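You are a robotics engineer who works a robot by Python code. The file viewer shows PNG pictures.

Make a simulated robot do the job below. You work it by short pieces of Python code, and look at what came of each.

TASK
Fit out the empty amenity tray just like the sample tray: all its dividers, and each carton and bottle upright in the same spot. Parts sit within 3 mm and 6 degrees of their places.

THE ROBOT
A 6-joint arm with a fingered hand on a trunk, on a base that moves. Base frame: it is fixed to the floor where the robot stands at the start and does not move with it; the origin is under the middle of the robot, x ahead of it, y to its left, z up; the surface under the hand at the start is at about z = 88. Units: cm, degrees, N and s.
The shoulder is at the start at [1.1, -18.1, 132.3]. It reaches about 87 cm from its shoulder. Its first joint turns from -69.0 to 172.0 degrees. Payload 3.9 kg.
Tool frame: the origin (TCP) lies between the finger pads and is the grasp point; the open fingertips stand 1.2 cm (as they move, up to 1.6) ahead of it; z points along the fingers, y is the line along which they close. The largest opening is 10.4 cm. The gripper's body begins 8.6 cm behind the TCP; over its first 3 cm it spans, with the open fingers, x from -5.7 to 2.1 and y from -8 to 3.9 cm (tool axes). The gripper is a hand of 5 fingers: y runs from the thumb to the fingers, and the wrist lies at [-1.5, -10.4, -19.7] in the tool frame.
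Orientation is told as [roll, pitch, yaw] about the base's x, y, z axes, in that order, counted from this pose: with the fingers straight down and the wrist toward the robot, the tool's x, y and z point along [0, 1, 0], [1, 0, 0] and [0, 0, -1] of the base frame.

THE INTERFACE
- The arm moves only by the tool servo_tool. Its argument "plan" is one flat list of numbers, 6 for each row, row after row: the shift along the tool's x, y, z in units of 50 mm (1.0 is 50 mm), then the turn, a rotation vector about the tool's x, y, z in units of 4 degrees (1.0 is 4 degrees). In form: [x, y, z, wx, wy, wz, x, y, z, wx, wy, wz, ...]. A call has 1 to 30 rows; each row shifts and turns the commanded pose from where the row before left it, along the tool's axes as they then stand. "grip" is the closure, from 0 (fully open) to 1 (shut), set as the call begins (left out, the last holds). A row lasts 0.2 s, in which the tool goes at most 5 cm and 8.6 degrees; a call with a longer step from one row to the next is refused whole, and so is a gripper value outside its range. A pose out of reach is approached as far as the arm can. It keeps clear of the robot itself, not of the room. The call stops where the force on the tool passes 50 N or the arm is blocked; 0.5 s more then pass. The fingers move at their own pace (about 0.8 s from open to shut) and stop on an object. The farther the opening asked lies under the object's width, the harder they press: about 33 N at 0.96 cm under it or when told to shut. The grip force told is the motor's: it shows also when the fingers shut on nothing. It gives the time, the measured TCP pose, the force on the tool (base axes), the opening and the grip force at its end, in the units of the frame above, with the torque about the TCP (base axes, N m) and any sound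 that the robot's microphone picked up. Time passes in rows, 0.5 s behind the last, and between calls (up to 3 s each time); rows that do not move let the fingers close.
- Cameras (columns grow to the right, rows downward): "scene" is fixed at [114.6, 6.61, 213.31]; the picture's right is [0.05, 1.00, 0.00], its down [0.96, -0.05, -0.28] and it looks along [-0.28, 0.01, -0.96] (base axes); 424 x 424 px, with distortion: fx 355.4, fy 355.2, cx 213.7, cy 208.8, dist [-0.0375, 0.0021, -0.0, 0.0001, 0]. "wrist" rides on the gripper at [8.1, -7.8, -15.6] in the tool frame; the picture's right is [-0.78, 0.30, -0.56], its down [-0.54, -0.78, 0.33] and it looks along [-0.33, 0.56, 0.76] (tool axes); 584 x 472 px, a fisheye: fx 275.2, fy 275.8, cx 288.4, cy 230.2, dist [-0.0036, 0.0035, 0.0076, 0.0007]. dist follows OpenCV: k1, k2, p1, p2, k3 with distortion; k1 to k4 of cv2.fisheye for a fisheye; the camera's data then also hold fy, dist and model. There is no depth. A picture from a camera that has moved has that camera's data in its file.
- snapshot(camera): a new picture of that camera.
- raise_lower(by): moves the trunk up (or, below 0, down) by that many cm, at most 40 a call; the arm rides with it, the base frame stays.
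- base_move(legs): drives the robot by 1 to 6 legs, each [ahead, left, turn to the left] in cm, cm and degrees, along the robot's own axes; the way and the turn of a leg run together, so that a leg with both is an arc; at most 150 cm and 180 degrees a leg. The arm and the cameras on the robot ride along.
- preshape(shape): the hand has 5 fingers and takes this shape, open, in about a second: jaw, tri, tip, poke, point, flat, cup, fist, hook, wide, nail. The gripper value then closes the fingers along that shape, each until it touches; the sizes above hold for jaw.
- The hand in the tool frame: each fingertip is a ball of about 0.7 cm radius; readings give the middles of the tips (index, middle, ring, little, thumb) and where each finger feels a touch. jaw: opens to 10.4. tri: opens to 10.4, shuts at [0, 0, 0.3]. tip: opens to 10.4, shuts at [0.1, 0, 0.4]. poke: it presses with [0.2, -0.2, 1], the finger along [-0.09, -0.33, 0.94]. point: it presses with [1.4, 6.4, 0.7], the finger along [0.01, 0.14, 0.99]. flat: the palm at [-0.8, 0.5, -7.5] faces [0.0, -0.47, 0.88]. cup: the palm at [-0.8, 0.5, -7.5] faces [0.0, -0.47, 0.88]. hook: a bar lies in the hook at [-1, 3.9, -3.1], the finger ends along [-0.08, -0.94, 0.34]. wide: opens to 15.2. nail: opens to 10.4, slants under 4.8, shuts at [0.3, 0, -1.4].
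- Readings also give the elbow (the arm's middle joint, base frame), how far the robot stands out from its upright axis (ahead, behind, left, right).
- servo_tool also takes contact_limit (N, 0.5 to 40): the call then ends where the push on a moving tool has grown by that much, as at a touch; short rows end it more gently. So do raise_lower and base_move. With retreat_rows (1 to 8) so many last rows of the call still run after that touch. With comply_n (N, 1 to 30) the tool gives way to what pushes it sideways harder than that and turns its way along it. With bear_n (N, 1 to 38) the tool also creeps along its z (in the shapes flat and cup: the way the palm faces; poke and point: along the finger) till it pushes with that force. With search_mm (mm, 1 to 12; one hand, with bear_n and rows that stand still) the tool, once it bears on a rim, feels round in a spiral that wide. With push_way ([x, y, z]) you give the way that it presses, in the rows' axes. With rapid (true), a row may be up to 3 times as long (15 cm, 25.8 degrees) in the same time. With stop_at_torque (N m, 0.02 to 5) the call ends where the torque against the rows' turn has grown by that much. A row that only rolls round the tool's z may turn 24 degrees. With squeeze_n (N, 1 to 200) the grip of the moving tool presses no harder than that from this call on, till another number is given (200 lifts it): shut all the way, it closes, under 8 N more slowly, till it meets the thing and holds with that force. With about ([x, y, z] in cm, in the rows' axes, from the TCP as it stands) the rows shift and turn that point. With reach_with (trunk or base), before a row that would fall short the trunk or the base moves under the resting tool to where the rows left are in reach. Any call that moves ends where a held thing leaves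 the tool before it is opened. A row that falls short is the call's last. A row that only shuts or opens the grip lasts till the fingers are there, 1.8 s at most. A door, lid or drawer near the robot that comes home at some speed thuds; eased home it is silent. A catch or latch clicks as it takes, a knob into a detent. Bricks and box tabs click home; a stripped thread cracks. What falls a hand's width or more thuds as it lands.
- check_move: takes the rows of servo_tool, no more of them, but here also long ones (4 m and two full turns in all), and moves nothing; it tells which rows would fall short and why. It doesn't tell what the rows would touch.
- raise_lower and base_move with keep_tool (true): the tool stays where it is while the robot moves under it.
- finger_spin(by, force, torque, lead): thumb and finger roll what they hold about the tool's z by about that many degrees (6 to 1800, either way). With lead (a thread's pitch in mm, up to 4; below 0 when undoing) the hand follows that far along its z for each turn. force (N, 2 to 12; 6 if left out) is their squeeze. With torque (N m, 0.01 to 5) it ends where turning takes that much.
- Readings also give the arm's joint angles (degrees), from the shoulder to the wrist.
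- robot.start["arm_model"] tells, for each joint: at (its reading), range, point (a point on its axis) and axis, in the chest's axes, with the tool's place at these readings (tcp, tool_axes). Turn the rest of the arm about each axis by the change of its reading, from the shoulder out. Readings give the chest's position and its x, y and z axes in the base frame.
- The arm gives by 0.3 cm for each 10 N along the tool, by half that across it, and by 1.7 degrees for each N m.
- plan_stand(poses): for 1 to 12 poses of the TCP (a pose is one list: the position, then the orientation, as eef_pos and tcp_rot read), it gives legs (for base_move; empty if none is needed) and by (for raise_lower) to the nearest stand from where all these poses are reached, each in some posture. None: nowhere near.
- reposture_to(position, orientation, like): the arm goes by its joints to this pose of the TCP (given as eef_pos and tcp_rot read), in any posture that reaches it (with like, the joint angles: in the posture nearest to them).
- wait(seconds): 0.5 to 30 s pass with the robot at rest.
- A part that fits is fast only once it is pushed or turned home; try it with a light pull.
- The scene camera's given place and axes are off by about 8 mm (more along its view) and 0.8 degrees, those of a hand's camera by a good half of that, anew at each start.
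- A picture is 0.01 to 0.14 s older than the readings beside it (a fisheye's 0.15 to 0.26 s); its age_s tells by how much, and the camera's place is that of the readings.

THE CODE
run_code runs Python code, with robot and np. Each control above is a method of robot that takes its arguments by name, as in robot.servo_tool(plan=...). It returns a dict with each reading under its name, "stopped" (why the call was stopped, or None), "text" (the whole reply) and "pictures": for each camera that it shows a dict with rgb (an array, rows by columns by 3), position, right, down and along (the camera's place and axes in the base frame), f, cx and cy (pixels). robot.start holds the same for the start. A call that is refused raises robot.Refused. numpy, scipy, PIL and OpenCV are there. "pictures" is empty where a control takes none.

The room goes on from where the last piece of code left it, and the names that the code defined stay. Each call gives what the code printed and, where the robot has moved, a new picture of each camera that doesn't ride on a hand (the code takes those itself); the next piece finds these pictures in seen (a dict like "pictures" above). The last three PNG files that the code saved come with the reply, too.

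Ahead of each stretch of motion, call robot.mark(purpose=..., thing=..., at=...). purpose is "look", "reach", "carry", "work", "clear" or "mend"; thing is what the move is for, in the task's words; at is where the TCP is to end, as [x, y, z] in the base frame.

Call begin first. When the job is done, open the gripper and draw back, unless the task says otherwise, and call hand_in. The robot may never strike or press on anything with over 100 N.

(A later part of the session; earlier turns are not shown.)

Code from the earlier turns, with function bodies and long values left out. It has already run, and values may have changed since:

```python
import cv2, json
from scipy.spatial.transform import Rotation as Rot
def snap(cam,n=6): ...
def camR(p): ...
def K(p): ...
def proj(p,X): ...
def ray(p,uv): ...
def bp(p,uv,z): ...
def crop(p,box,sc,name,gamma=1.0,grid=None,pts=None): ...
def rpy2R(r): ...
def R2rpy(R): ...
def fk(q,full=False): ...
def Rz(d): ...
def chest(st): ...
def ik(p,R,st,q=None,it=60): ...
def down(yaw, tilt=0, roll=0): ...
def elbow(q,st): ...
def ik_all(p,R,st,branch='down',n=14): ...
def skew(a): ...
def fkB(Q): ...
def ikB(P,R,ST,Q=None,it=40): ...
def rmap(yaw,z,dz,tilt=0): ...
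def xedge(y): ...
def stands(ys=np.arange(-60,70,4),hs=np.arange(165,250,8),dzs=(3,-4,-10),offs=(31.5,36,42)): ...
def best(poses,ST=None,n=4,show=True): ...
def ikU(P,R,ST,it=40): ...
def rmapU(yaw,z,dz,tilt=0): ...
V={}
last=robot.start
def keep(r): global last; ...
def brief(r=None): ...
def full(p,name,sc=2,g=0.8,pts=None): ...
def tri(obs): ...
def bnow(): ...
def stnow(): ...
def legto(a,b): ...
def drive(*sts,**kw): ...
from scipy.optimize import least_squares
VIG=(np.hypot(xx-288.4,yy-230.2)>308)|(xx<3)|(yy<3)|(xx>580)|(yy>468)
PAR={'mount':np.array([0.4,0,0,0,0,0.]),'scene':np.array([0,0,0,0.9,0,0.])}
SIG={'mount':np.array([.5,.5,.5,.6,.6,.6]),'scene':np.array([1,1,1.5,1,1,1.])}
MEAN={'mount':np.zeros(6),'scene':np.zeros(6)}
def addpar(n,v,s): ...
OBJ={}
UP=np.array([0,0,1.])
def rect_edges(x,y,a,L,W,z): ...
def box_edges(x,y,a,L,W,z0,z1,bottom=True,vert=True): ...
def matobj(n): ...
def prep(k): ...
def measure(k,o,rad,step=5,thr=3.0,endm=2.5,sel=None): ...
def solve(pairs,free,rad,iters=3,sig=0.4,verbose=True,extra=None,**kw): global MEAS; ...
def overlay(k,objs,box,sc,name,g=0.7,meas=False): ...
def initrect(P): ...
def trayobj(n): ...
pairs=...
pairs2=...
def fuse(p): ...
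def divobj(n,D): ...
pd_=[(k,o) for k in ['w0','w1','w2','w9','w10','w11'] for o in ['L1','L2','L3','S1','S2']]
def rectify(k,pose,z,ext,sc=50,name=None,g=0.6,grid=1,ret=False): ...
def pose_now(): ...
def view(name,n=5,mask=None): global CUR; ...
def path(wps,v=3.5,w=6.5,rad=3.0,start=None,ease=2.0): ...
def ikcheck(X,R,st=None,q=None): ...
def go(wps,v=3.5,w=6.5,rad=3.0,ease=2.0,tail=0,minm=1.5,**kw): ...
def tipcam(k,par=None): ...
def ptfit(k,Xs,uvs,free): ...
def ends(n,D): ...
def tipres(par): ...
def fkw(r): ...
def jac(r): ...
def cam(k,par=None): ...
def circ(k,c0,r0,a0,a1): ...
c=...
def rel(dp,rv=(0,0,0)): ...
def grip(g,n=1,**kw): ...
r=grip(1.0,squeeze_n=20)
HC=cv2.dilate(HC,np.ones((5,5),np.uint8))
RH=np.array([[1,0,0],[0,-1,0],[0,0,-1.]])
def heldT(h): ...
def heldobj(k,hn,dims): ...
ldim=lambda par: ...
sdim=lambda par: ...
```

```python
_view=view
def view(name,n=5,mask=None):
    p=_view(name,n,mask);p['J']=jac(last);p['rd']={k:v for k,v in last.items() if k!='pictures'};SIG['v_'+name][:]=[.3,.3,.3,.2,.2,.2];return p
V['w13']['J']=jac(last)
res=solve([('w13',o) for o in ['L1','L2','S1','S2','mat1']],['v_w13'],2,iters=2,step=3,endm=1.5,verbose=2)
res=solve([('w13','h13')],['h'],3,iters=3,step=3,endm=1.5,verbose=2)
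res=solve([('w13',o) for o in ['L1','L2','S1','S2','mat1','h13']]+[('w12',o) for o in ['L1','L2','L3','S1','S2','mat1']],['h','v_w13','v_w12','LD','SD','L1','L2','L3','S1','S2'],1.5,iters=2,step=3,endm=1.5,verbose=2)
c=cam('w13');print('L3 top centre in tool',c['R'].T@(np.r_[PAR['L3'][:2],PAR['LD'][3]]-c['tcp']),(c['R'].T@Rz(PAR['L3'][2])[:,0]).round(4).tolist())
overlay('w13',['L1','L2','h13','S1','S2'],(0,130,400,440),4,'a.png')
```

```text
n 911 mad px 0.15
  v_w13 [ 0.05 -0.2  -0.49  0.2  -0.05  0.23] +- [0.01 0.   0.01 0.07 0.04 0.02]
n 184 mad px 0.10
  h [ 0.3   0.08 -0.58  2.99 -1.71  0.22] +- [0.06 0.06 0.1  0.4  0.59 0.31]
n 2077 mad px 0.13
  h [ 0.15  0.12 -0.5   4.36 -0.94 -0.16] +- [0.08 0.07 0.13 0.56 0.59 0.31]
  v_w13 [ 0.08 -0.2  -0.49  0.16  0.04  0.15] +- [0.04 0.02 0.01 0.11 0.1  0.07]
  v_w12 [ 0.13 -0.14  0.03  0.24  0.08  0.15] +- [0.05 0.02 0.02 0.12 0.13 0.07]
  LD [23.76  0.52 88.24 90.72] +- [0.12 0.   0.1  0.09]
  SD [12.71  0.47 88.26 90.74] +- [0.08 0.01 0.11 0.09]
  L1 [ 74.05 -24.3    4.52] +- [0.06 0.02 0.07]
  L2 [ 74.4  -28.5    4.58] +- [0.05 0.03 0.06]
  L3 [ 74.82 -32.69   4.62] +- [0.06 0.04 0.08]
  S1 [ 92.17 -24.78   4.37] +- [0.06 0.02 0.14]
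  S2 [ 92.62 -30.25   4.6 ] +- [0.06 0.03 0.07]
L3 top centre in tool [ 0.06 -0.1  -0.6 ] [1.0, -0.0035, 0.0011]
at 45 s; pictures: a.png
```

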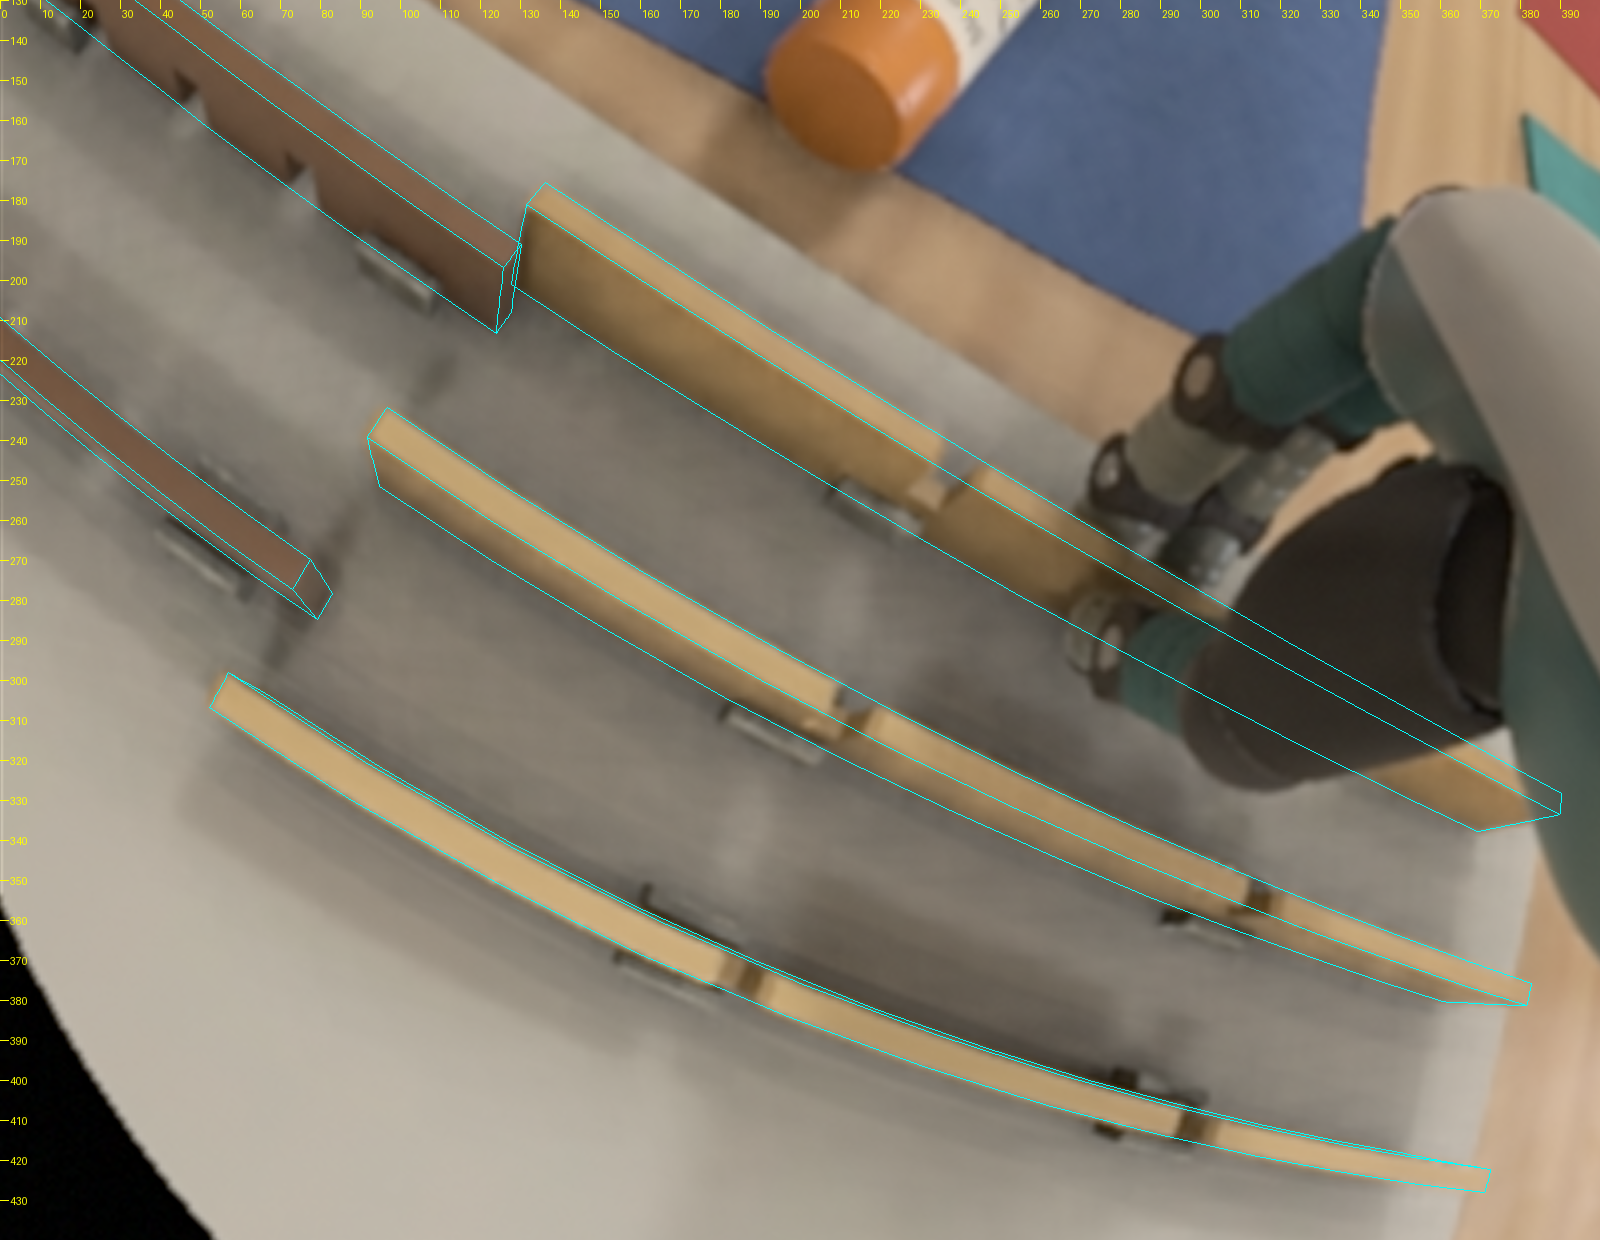

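```python
_view2=view
def view(name,n=4,mask=None,wait=0.5):
    if wait: keep(robot.wait(seconds=wait))
    p=_view2(name,n,mask);SIG['v_'+name][:]=[.05,.05,.05,.08,.08,.08];return p
for k in ['w%d'%i for i in range(2,12)]: SIG['v_'+k][:]=[.15,.5,.05,.1,.1,.2]
for k in ['w6','w7','w5']: SIG['v_'+k][:]=[.5,.2,.05,.1,.1,.3]
SIG['v_w1'][:]=[.2,.2,.2,.3,.3,.3];SIG['v_w12'][:]=[.1,.1,.6,.1,.1,.2]
for k in ('w0','w13'): SIG['v_'+k][:]=[.05,.05,.05,.08,.08,.08]
dz=0.49
for n,i in (('mat1',5),('mat2',5),('trayD',2),('LD',2),('LD',3),('SD',2),('SD',3),('zt',0)): PAR[n][i]+=dz;MEAN[n][i]=PAR[n][i]
WV=[k for k in V if k!='s0']
for k in WV: PAR['v_'+k][2]+=dz
PAR['scene'][2]-=dz
allp=pairs+pairs2+pd_+[('w12',o) for o in ['L1','L2','L3','S1','S2','mat1']]+[('w13',o) for o in ['L1','L2','S1','S2','mat1']]
base_free=['mat1','mat2','tray','trayD','samp','L1','L2','L3','S1','S2','LD','SD']
res=solve(allp,['mount','scene']+base_free+['v_'+k for k in WV],2.5,iters=3,verbose=False,extra=tipres,step=6)
res=solve(allp,['mount','scene']+base_free+['v_'+k for k in WV],1.5,iters=1,verbose=2,extra=tipres,step=6)
print(tipres(PAR)*.8)
res=solve([('w13','h13')],['h'],1.5,iters=2,step=3,endm=1.5,verbose=2)
c=cam('w13');print('L3 top centre in tool',c['R'].T@(np.r_[PAR['L3'][:2],PAR['LD'][3]]-c['tcp']),(c['R'].T@Rz(PAR['L3'][2])[:,0]).round(4).tolist())
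```

```text
n 3823 mad px 0.18
  mount [ 0.21  0.03 -0.36 -0.33  0.25  0.41] +- [0.03 0.03 0.07 0.05 0.05 0.06]
  scene [ 0.11  0.75  0.8   1.28 -0.37  0.2 ] +- [0.4  0.52 0.21 0.22 0.17 0.07]
  mat1 [ 78.64 -19.8    4.56  39.15  31.64  88.45] +- [0.04 0.05 0.07 0.06 0.05 0.06]
  mat2 [72.43 57.11  4.61 39.05 32.   88.62] +- [0.07 0.11 0.07 0.06 0.05 0.07]
  tray [83.97 13.38 11.51] +- [0.05 0.07 0.1 ]
  trayD [25.26 14.24 91.33] +- [0.04 0.02 0.06]
  samp [ 45.26  15.02 -85.35] +- [0.05 0.07 0.1 ]
  L1 [ 74.12 -24.05   4.48] +- [0.05 0.04 0.07]
  L2 [ 74.46 -28.24   4.5 ] +- [0.05 0.04 0.07]
  L3 [ 74.78 -32.43   4.55] +- [0.06 0.04 0.09]
  S1 [ 92.06 -24.55   4.37] +- [0.06 0.05 0.16]
  S2 [ 92.51 -30.02   4.5 ] +- [0.06 0.05 0.1 ]
  LD [23.47  0.52 88.71 91.23] +- [0.06 0.   0.07 0.06]
  SD [12.66  0.47 88.76 91.22] +- [0.06 0.01 0.07 0.07]
  v_w0 [ 0.04 -0.   -0.01 -0.03  0.05 -0.04] +- [0.04 0.04 0.04 0.07 0.07 0.06]
  v_w1 [-0.15 -0.17 -0.2  -0.23 -0.01 -0.09] +- [0.07 0.07 0.07 0.11 0.11 0.07]
  v_w2 [-0.2   0.    0.03 -0.12  0.02 -0.07] +- [0.06 0.08 0.03 0.05 0.07 0.06]
  v_w3 [-0.12 -0.25  0.01  0.03  0.    0.05] +- [0.07 0.1  0.04 0.06 0.07 0.07]
  v_w4 [ 0.04 -0.14 -0.01 -0.01  0.   -0.09] +- [0.09 0.12 0.04 0.09 0.09 0.1 ]
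  v_w5 [ 0.53 -0.1  -0.01 -0.04  0.08  0.02] +- [0.16 0.15 0.05 0.09 0.08 0.14]
  v_w6 [-0.12  0.02  0.04 -0.06 -0.09 -0.04] +- [0.09 0.11 0.04 0.08 0.06 0.1 ]
  v_w7 [-0.35 -0.17 -0.    0.04 -0.04  0.02] +- [0.09 0.1  0.03 0.08 0.08 0.08]
  v_w8 [ 0.18 -0.23  0.02 -0.03  0.03  0.05] +- [0.1  0.14 0.04 0.07 0.08 0.08]
  v_w9 [-0.    0.31  0.03 -0.17 -0.1   0.03] +- [0.07 0.09 0.03 0.05 0.07 0.07]
  v_w10 [-0.    0.11 -0.06  0.09 -0.03  0.02] +- [0.06 0.07 0.03 0.06 0.07 0.07]
  v_w11 [-0.08  0.04  0.08 -0.07 -0.04 -0.07] +- [0.05 0.06 0.03 0.08 0.07 0.06]
  v_w12 [0.   0.06 0.43 0.01 0.04 0.07] +- [0.04 0.04 0.03 0.08 0.07 0.06]
  v_w13 [-0.02  0.01 -0.11 -0.01  0.02  0.07] +- [0.04 0.04 0.03 0.07 0.06 0.05]
[ 0.8  -0.47  1.13 -0.04 -0.27 -0.59 -0.07  0.82 -0.14  0.17 -0.22  0.36 -0.86 -0.07]
n 178 mad px 0.08
  h [ 0.08  0.09 -0.57  4.19 -1.09 -0.08] +- [0.06 0.06 0.1  0.41 0.59 0.31]
L3 top centre in tool [ 0.11 -0.15 -0.73] [1.0, -0.0038, 0.0011]
at 45 s; pictures: none, as the robot has not moved
```

```python
def tw(u,v,z=0): return np.r_[PAR['tray'][:2],0]+Rz(PAR['tray'][2])@np.array([u,v,z],float)
def wt(p): return Rz(-PAR['tray'][2])@(np.array(p,float)-np.r_[PAR['tray'][:2],0])
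p,R=pose_now();Rt=down(PAR['tray'][2]-90);tg=tw(0,3.55,94.6)
robot.mark(purpose='carry',thing='long divider',at=tw(0,3.55,91.0).tolist())
go([(p+[0,0,1.6],R)],v=0.7,ease=1)
print(last['fingertips'])
go([(p+[0.5,0,6],R),([84.5,-12,97],down(-82)),(tg+[0,-2,2.3],Rt),(tg,Rt)],v=3.2,rad=5)
view('w14',mask=HC);print(last['text']);full(V['w14'],'a.png')
```

```text
t 45.7 pos [74.7, -32.56, 92.15] rot [0.1, 0.1, -85.7] F [0.4, -1.3, 0.1] M [-0.03, -0.04, -0.07] gap 0.0 gf 19.6 q [51.0, -6.9, 0.0, 42.4, 30.8, -82.4, -73.6] base [134.18, -20.65, -162.8]  
   rows 4 margin 16 off [ 0.01  0.04 -0.06] [-0.01 -0.02  0.03]
[[1.3, 0.29, 0.32], [-1.15, 0.47, 0.32], [-2.54, -0.54, -6.44], [-3.71, -0.52, -7.01], [-0.01, -0.99, 0.33]]
t 50.7 pos [83.08, 16.83, 94.43] rot [0.0, 0.2, -78.3] F [-0.1, 0.6, -0.7] M [-0.02, 0.04, 0.02] gap 0.0 gf 20.2 q [22.8, 51.2, 0.0, 65.0, 82.9, -103.3, -97.7] base [134.18, -20.65, -162.8]  
   rows 20 margin 7 off [-0.18 -0.03 -0.17] [0.2  0.04 0.19]
clock: 51.2
eef_pos: [83.07, 16.82, 94.44]
tcp_rot: [0.0, 0.1, -78.3]
contact_force: [-0.1, 0.3, -0.3]
mean force: [0.38, 0.08, -0.29]
moment: [-0.01, -0.01, 0.03]
finger_gap: 0.0
grasp_force: 19.5
shape: tri
fingertips: [[0.91, 0.34, 0.39], [-1.07, 0.51, 0.28], [-2.46, -0.51, -6.6], [-3.71, -0.52, -7.01], [-0.13, -0.98, 0.36]]
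touch: [[0.86, -0.13, 0.27], [-1.17, 0.11, 0.31], -, -, [-0.1, -0.55, 0.31]]
joint angles: [22.8, 51.2, 0.0, 65.0, 82.9, -103.3, -97.7]
elbow: [110.34, 18.08, 117.16]
trunk travel left (down, up): [-45.3, 0.4]
robot x, y, heading: [134.18, -20.65, -162.8]
stands out: [44.4, 31.7, 29.5, 66.6]
chest position: [136.83, -19.28, 134.89]
chest axes: [[-0.9568, -0.2907, -0.0007], [0.2907, -0.9568, 0.0042], [-0.0019, 0.0038, 1.0]]
at 51 s; pictures: scene, a.png
```

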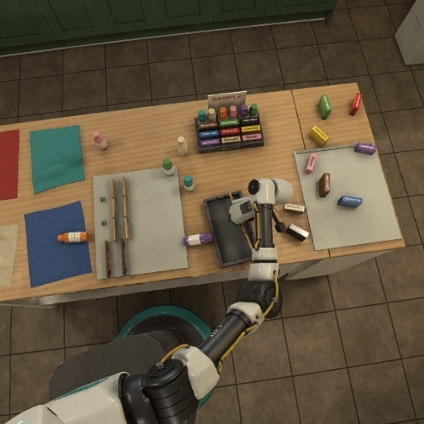

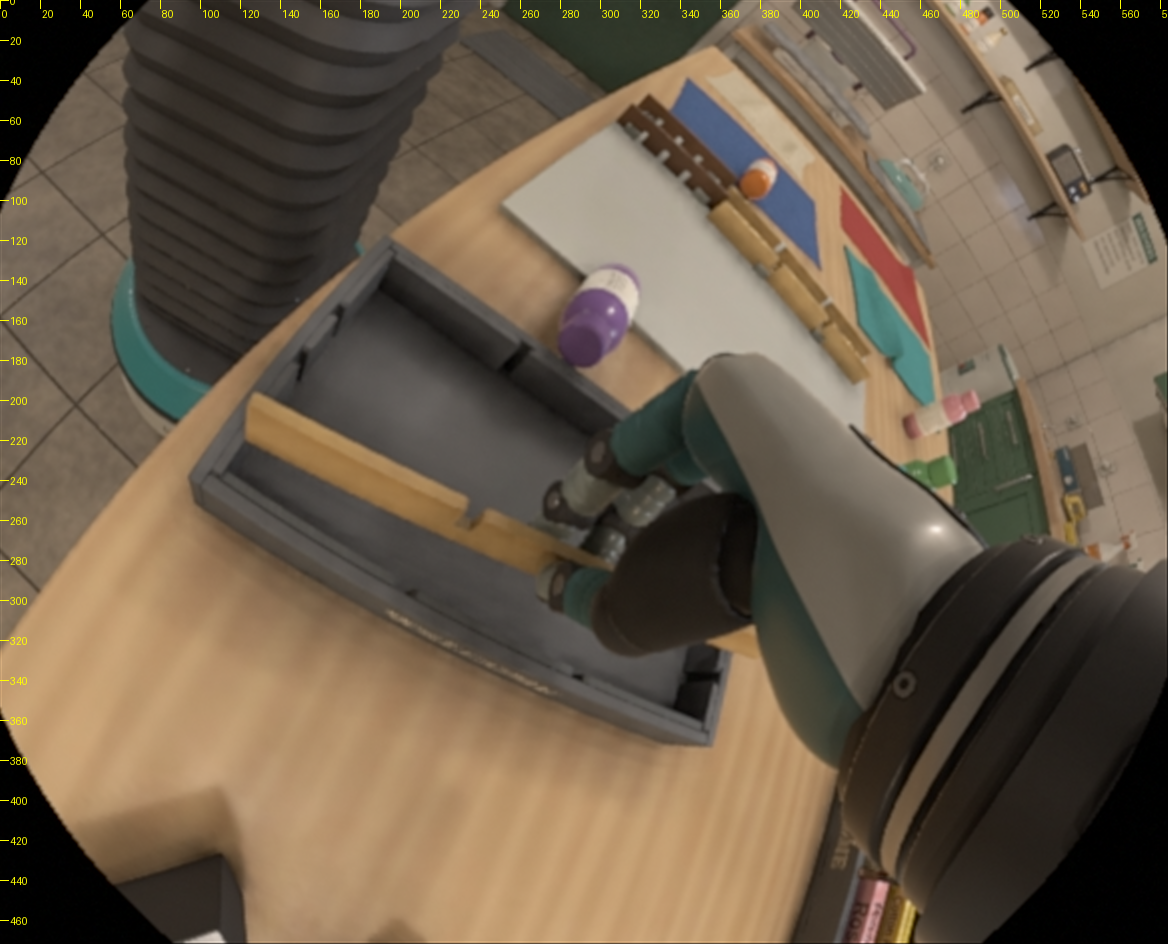

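```python
addpar('trayI',[23.05,12.1,0.5],[.2,.2,.1]);addpar('grv',[3.55,0.78,-2.02,3.93,0.7],[.1,.1,.1,.1,.1])
def tray2(n):
    def f(par):
        x,y,a=par[n];L,W,z=par['trayD'];E,N=box_edges(x,y,a,L,W,par['zt'][0],z,bottom=False)
        Ei,Ni=rect_edges(x,y,a,par['trayI'][0],par['trayI'][1],z)
        return np.r_[E,np.array(Ei)],np.r_[N,np.array([[UP,UP]]*4)]
    return f
OBJ['tray']=tray2('tray')
def groves(par):
    x,y,a=par['tray'];z=par['trayD'][2];Li,Wi,dp=par['trayI'];g=par['grv'];w=g[4]/2;E=[]
    for v in g[:3]:
        for s in(1,-1):
            for d in(-w,w): E.append([[s*Li/2,v+d,z],[s*(Li/2+dp),v+d,z]])
            E.append([[s*(Li/2+dp),v-w,z],[s*(Li/2+dp),v+w,z]])
    for u in(g[3],-g[3]):
        for s in(1,-1):
            for d in(-w,w): E.append([[u+d,s*Wi/2,z],[u+d,s*(Wi/2+dp),z]])
            E.append([[u-w,s*(Wi/2+dp),z],[u+w,s*(Wi/2+dp),z]])
    E=np.array(E)@Rz(a).T+[x,y,0];return E,np.array([[UP,UP]]*len(E))
OBJ['grv']=groves
def heldpts(k,hn,loc): 
    def f(par):
        t,R=heldT(par[hn]);c=cam(k,par);return np.array(loc)@(c['R']@R).T+c['tcp']+c['R']@t
    return f
OBJ['h14']=heldobj('w14','h',ldim)
MEAN['h'][:]=[0.1,-0.15,-0.6,0,0,-6];SIG['h'][:]=[.3,.3,.2,6,3,6];PAR['h'][:]=MEAN['h']
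crop(V['w14'],(85,110,395,385),5,'a.png',0.55,10)
for i in range(3):
    keep(robot.wait(seconds=0.5));print(last['fingertips'][:2],last['fingertips'][4],last['touch'])
view('w15',mask=HC,wait=0)
print(np.abs(V['w15']['rgb']-V['w14']['rgb'])[190:290,115:270].mean(),np.abs(V['w15']['rgb']-V['w14']['rgb'])[190:290,115:270].max())
crop(V['w15'],(85,110,395,385),5,'b.png',0.55,10)
```

```text
[[0.91, 0.34, 0.39], [-1.07, 0.51, 0.28]] [-0.13, -0.98, 0.36] [[0.94, -0.18, 0.37], [-1.28, 0.09, 0.4], None, None, [-0.09, -0.5, 0.31]]
[[0.91, 0.34, 0.39], [-1.07, 0.51, 0.28]] [-0.13, -0.98, 0.36] [[0.97, -0.08, 0.27], [-1.14, 0.06, 0.28], None, None, [-0.1, -0.51, 0.3]]
[[0.91, 0.34, 0.39], [-1.07, 0.51, 0.28]] [-0.13, -0.98, 0.36] [[1.0, -0.11, 0.32], [-1.18, 0.08, 0.3], None, None, [-0.15, -0.42, 0.3]]
0.7779354838709678 6.5
at 53 s; pictures: scene, a.png, b.png
```

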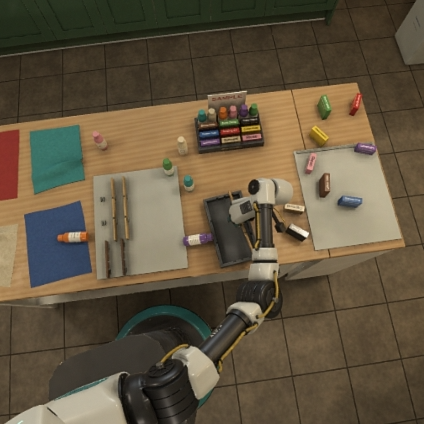

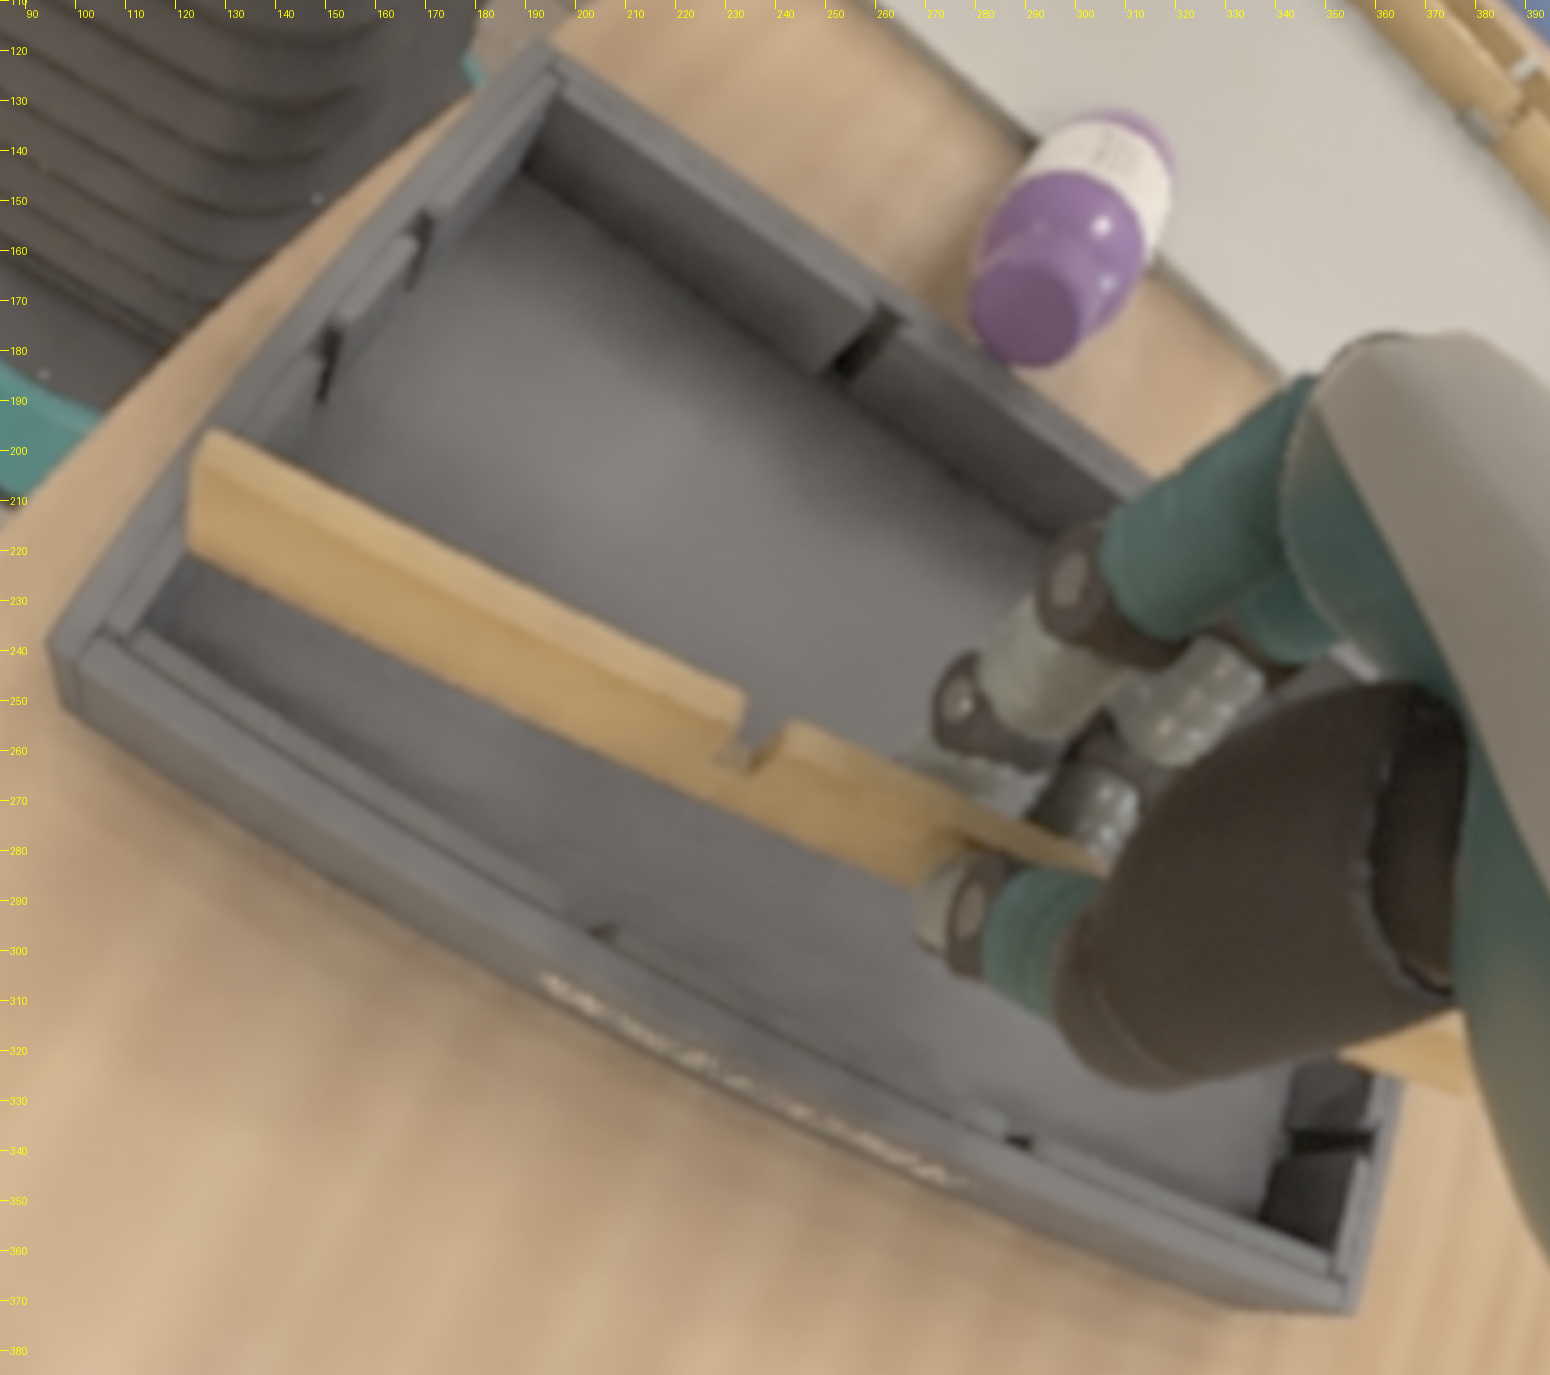

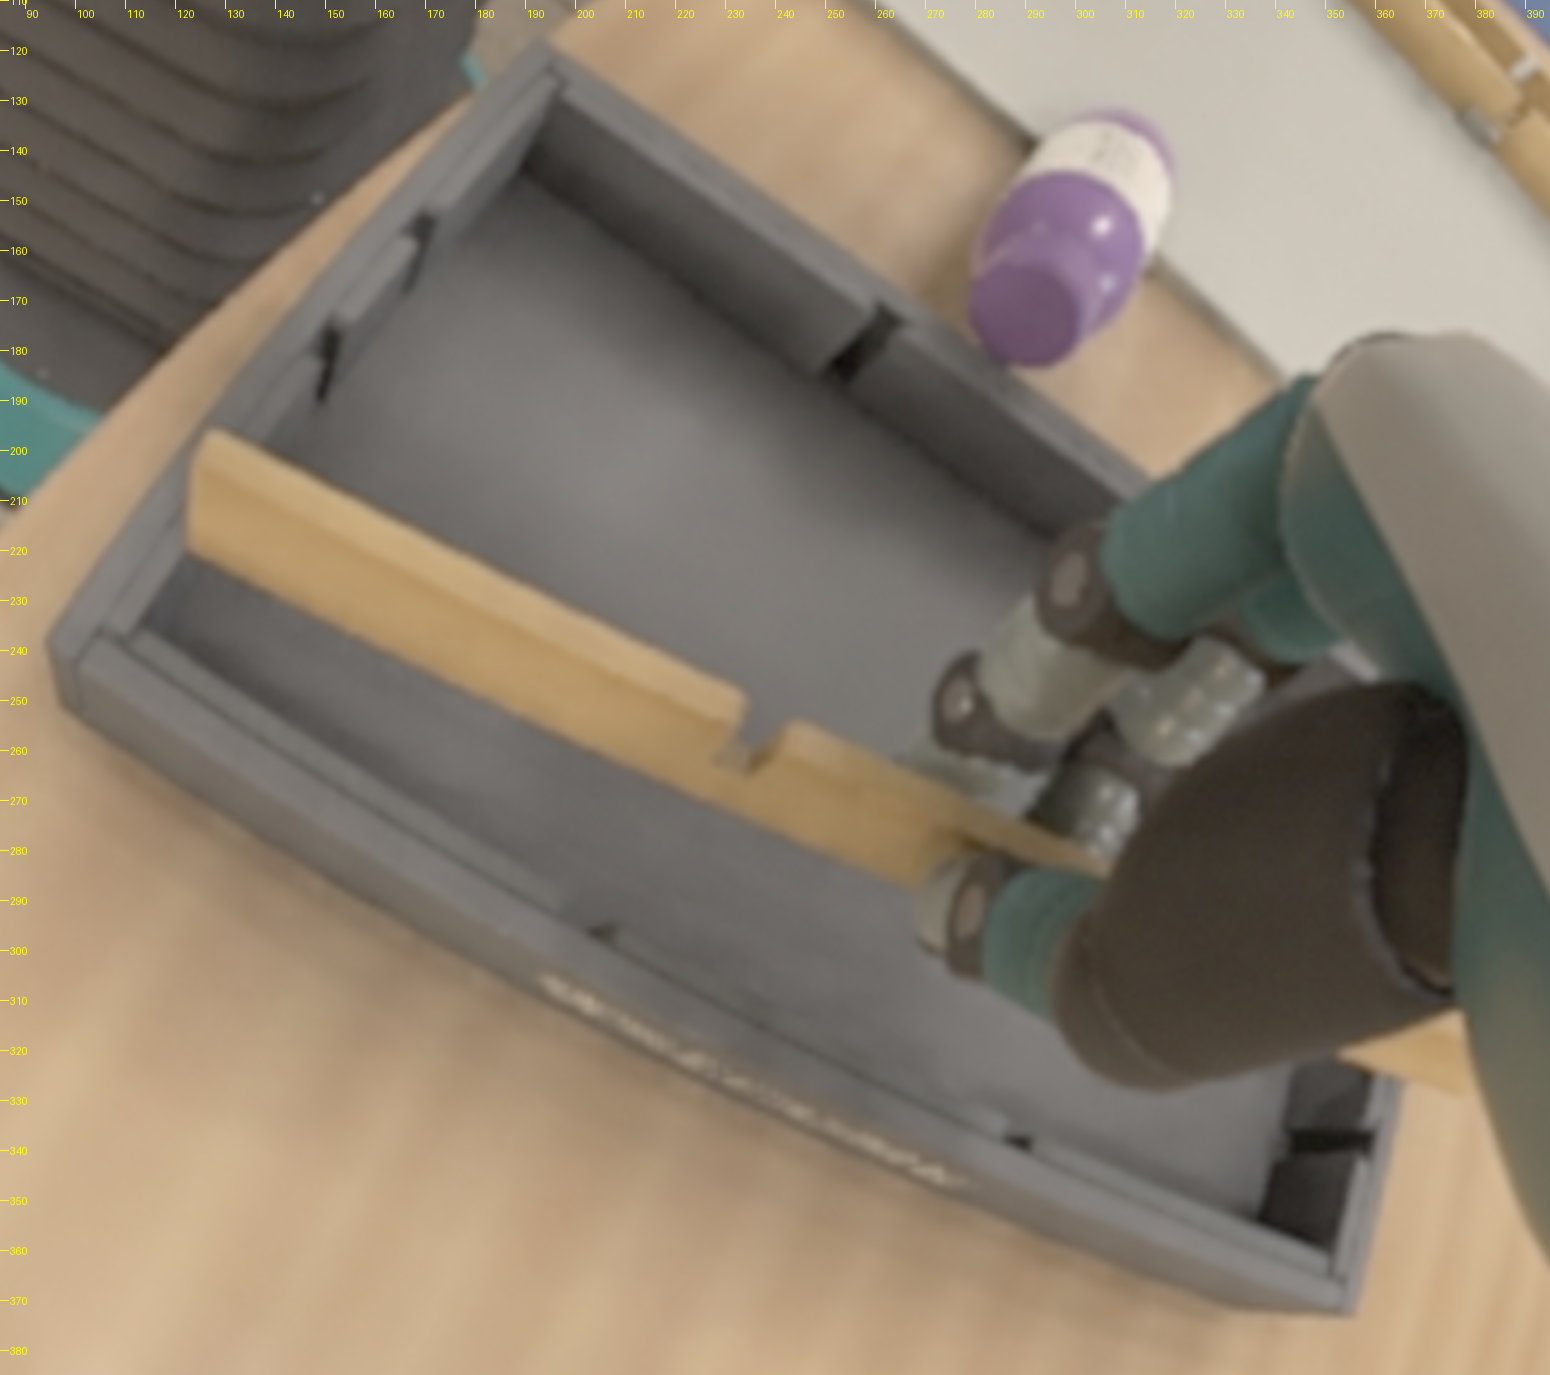

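```python
addpar('slot',[3.93,0.7,1.3],[.05,.1,.15])
def ldedges(par):
    L,T,H=ldim(par);E,N=box_edges(0,0,0,L,T,-H,0);u,w,d=par['slot'];E2=[];N2=[]
    for s in(1,-1):
        for y in(1,-1):
            ny=np.array([0,y,0.])
            for e in(1,-1):
                x=s*u+e*w/2;E2.append([[x,y*T/2,0],[x,y*T/2,-d]]);N2.append([ny,ny])
            E2.append([[s*u-w/2,y*T/2,-d],[s*u+w/2,y*T/2,-d]]);N2.append([ny,ny])
        for e in(1,-1): x=s*u+e*w/2;E2.append([[x,-T/2,0],[x,T/2,0]]);N2.append([UP,UP])
    return np.r_[E,E2],np.r_[N,N2]
def heldgen(k,hn,edges):
    def f(par):
        E,N=edges(par);t,R=heldT(par[hn]);c=cam(k,par);Rw=c['R']@R;return E@Rw.T+c['tcp']+c['R']@t,N@Rw.T
    return f
def placed(n,edges,zf):
    def f(par):
        E,N=edges(par);x,y,a=par[n][:3];return E@Rz(a).T+[x,y,zf(par)],N@Rz(a).T
    return f
for n in('L1','L2','L3'): OBJ[n]=placed(n,ldedges,lambda par:par['LD'][3])
res=solve([('w13',o) for o in ['L1','L2','S1','S2']]+[('w12',o) for o in ['L1','L2','L3','S1','S2']],['v_w13','v_w12','LD','slot','L1','L2','L3','S1','S2'],1.5,iters=2,step=3,endm=1.5,verbose=2)
OBJ['h14']=heldgen('w14','h',ldedges)
L,T,H=ldim(PAR)
ptfit('w14',heldpts('w14','h',[[L/2,-T/2,0],[L/2,T/2,-H],[-L/2,T/2,-H],[4.28,-T/2,0]]),np.array([(127.5,195.5),(122.3,219.5),(376,329),(234,248.5)]),['h'])
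res=solve([('w14','h14')],['h'],1.5,iters=3,step=3,endm=1.5,verbose=2)
def occl(k,o):
    c=cam(k);E=OBJ[o](PAR)[0][:12];m=np.zeros((472,584),np.uint8)
    for t in np.linspace(0,1,12)[:-1]:
        idx=[0,2,8,10];P=[]
        for i in idx:
            A,B=E[i] if i in(0,8) else E[i][::-1]
            P+=[A+t*(B-A),A+(t+1/11)*(B-A)]
        cv2.fillConvexPoly(m,cv2.convexHull(np.round(proj(c,np.array(P))).astype(np.int32)),1)
    return cv2.dilate(m,np.ones((5,5),np.uint8))>0
_measure=measure
def measure(k,o,rad,**kw):
    m0=V[k]['mask']
    if not o.startswith('h') and 'occ' in V[k]: V[k]['mask']=m0|V[k]['occ']
    try: return _measure(k,o,rad,**kw)
    finally: V[k]['mask']=m0
V['w14']['occ']=occl('w14','h14')
res=solve([('w14','tray')],['tray'],2.5,iters=2,step=3,endm=1.5,verbose=2)
res=solve([(k,'tray') for k in ('w14','w10','w9','w11','w1')]+[('w10','grv'),('w14','grv')],['tray','trayD','trayI','grv','v_w14','v_w10','v_w9','v_w11','v_w1'],1.5,iters=2,step=3,endm=1.2,verbose=2)
overlay('w14',['tray','grv','h14'],(85,110,395,385),5,'a.png',0.55)
```

```text
n 1669 mad px 0.15
  v_w13 [-0.01 -0.01 -0.06 -0.03  0.04  0.01] +- [0.04 0.04 0.04 0.07 0.07 0.07]
  v_w12 [ 0.03  0.04  0.45 -0.    0.04 -0.  ] +- [0.05 0.04 0.06 0.09 0.08 0.08]
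  LD [23.54  0.52 88.77 91.24] +- [0.14 0.   0.11 0.09]
  slot [3.94 0.6  1.4 ] +- [0.02 0.02 0.08]
  L1 [ 74.12 -24.07   4.42] +- [0.07 0.04 0.08]
  L2 [ 74.46 -28.27   4.44] +- [0.06 0.05 0.08]
  L3 [ 74.81 -32.45   4.41] +- [0.07 0.06 0.11]
  S1 [ 92.1  -24.6    4.22] +- [0.05 0.05 0.15]
  S2 [ 92.55 -30.08   4.46] +- [0.05 0.05 0.09]
[('h', array([ 0.03, -0.2 , -0.77,  2.39, -2.68, -5.52]))] [-0.1 -0.2  0.2  0.1 -0.2 -0.1 -0.1  0.1]
n 175 mad px 0.09
  h [-0.   -0.2  -0.77  2.66 -2.15 -5.66] +- [0.02 0.04 0.09 0.24 0.62 0.27]
n 372 mad px 0.35
  tray [83.89 13.6  11.52] +- [0.01 0.01 0.04]
n 1248 mad px 0.15
  tray [83.92 13.67 11.5 ] +- [0.04 0.06 0.07]
  trayD [25.11 14.16 91.49] +- [0.06 0.04 0.08]
  trayI [23.11 12.17  0.42] +- [0.06 0.03 0.02]
  grv [ 3.55  0.77 -1.99  3.94  0.65] +- [0.1  0.04 0.04 0.03 0.04]
  v_w14 [-0.    0.    0.04 -0.02 -0.02 -0.01] +- [0.04 0.05 0.04 0.07 0.06 0.07]
  v_w10 [-0.04  0.42 -0.07 -0.02  0.04  0.02] +- [0.06 0.06 0.04 0.1  0.09 0.08]
  v_w9 [ 0.01  0.43  0.04 -0.13 -0.05 -0.03] +- [0.08 0.09 0.04 0.07 0.08 0.11]
  v_w11 [ 0.04 -0.01  0.    0.01 -0.01 -0.03] +- [0.08 0.11 0.05 0.1  0.1  0.15]
  v_w1 [ 0.05 -0.17 -0.04 -0.02  0.24 -0.08] +- [0.14 0.15 0.16 0.17 0.14 0.15]
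at 53 s; pictures: a.png
```

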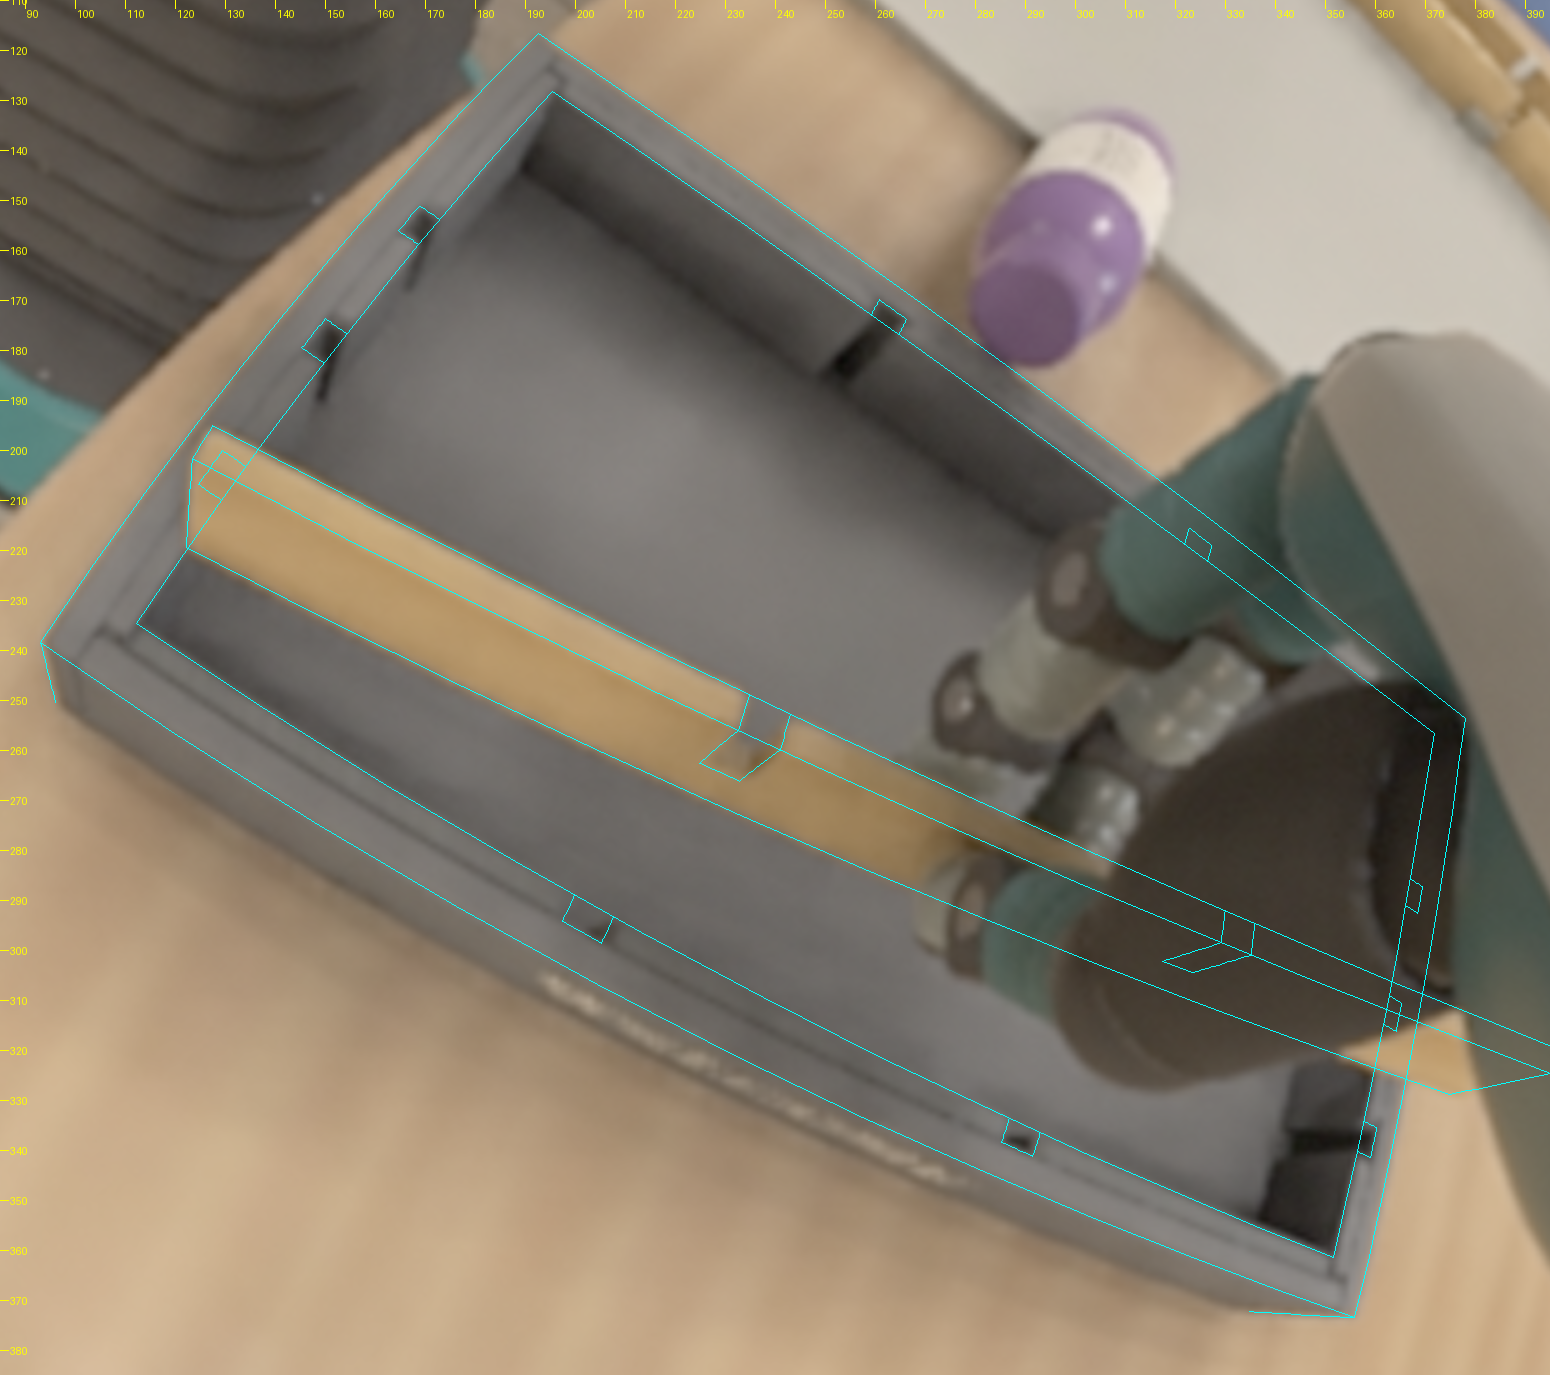

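```python
def sview(name,n=16):
    p=snap('scene',n);p['mask']=np.zeros((424,424),bool);V[name]=p;return p
sview('s14')
res=solve([('s0','tray'),('s0','samp')]+[('s0',o) for o in('L1','L2','L3')],['scene'],1.5,iters=2,step=2,endm=1.2,verbose=2)
overlay('s14',['tray','h14'],(195,175,285,280),12,'a.png',0.6)
crop(V['s14'],(195,175,285,280),12,'b.png',0.6,10)
```

```text
n 556 mad px 0.29
  scene [ 0.45 -0.39  0.54  0.82 -0.45 -0.09] +- [0.54 0.45 0.15 0.2  0.24 0.1 ]
at 53 s; pictures: a.png, b.png
```

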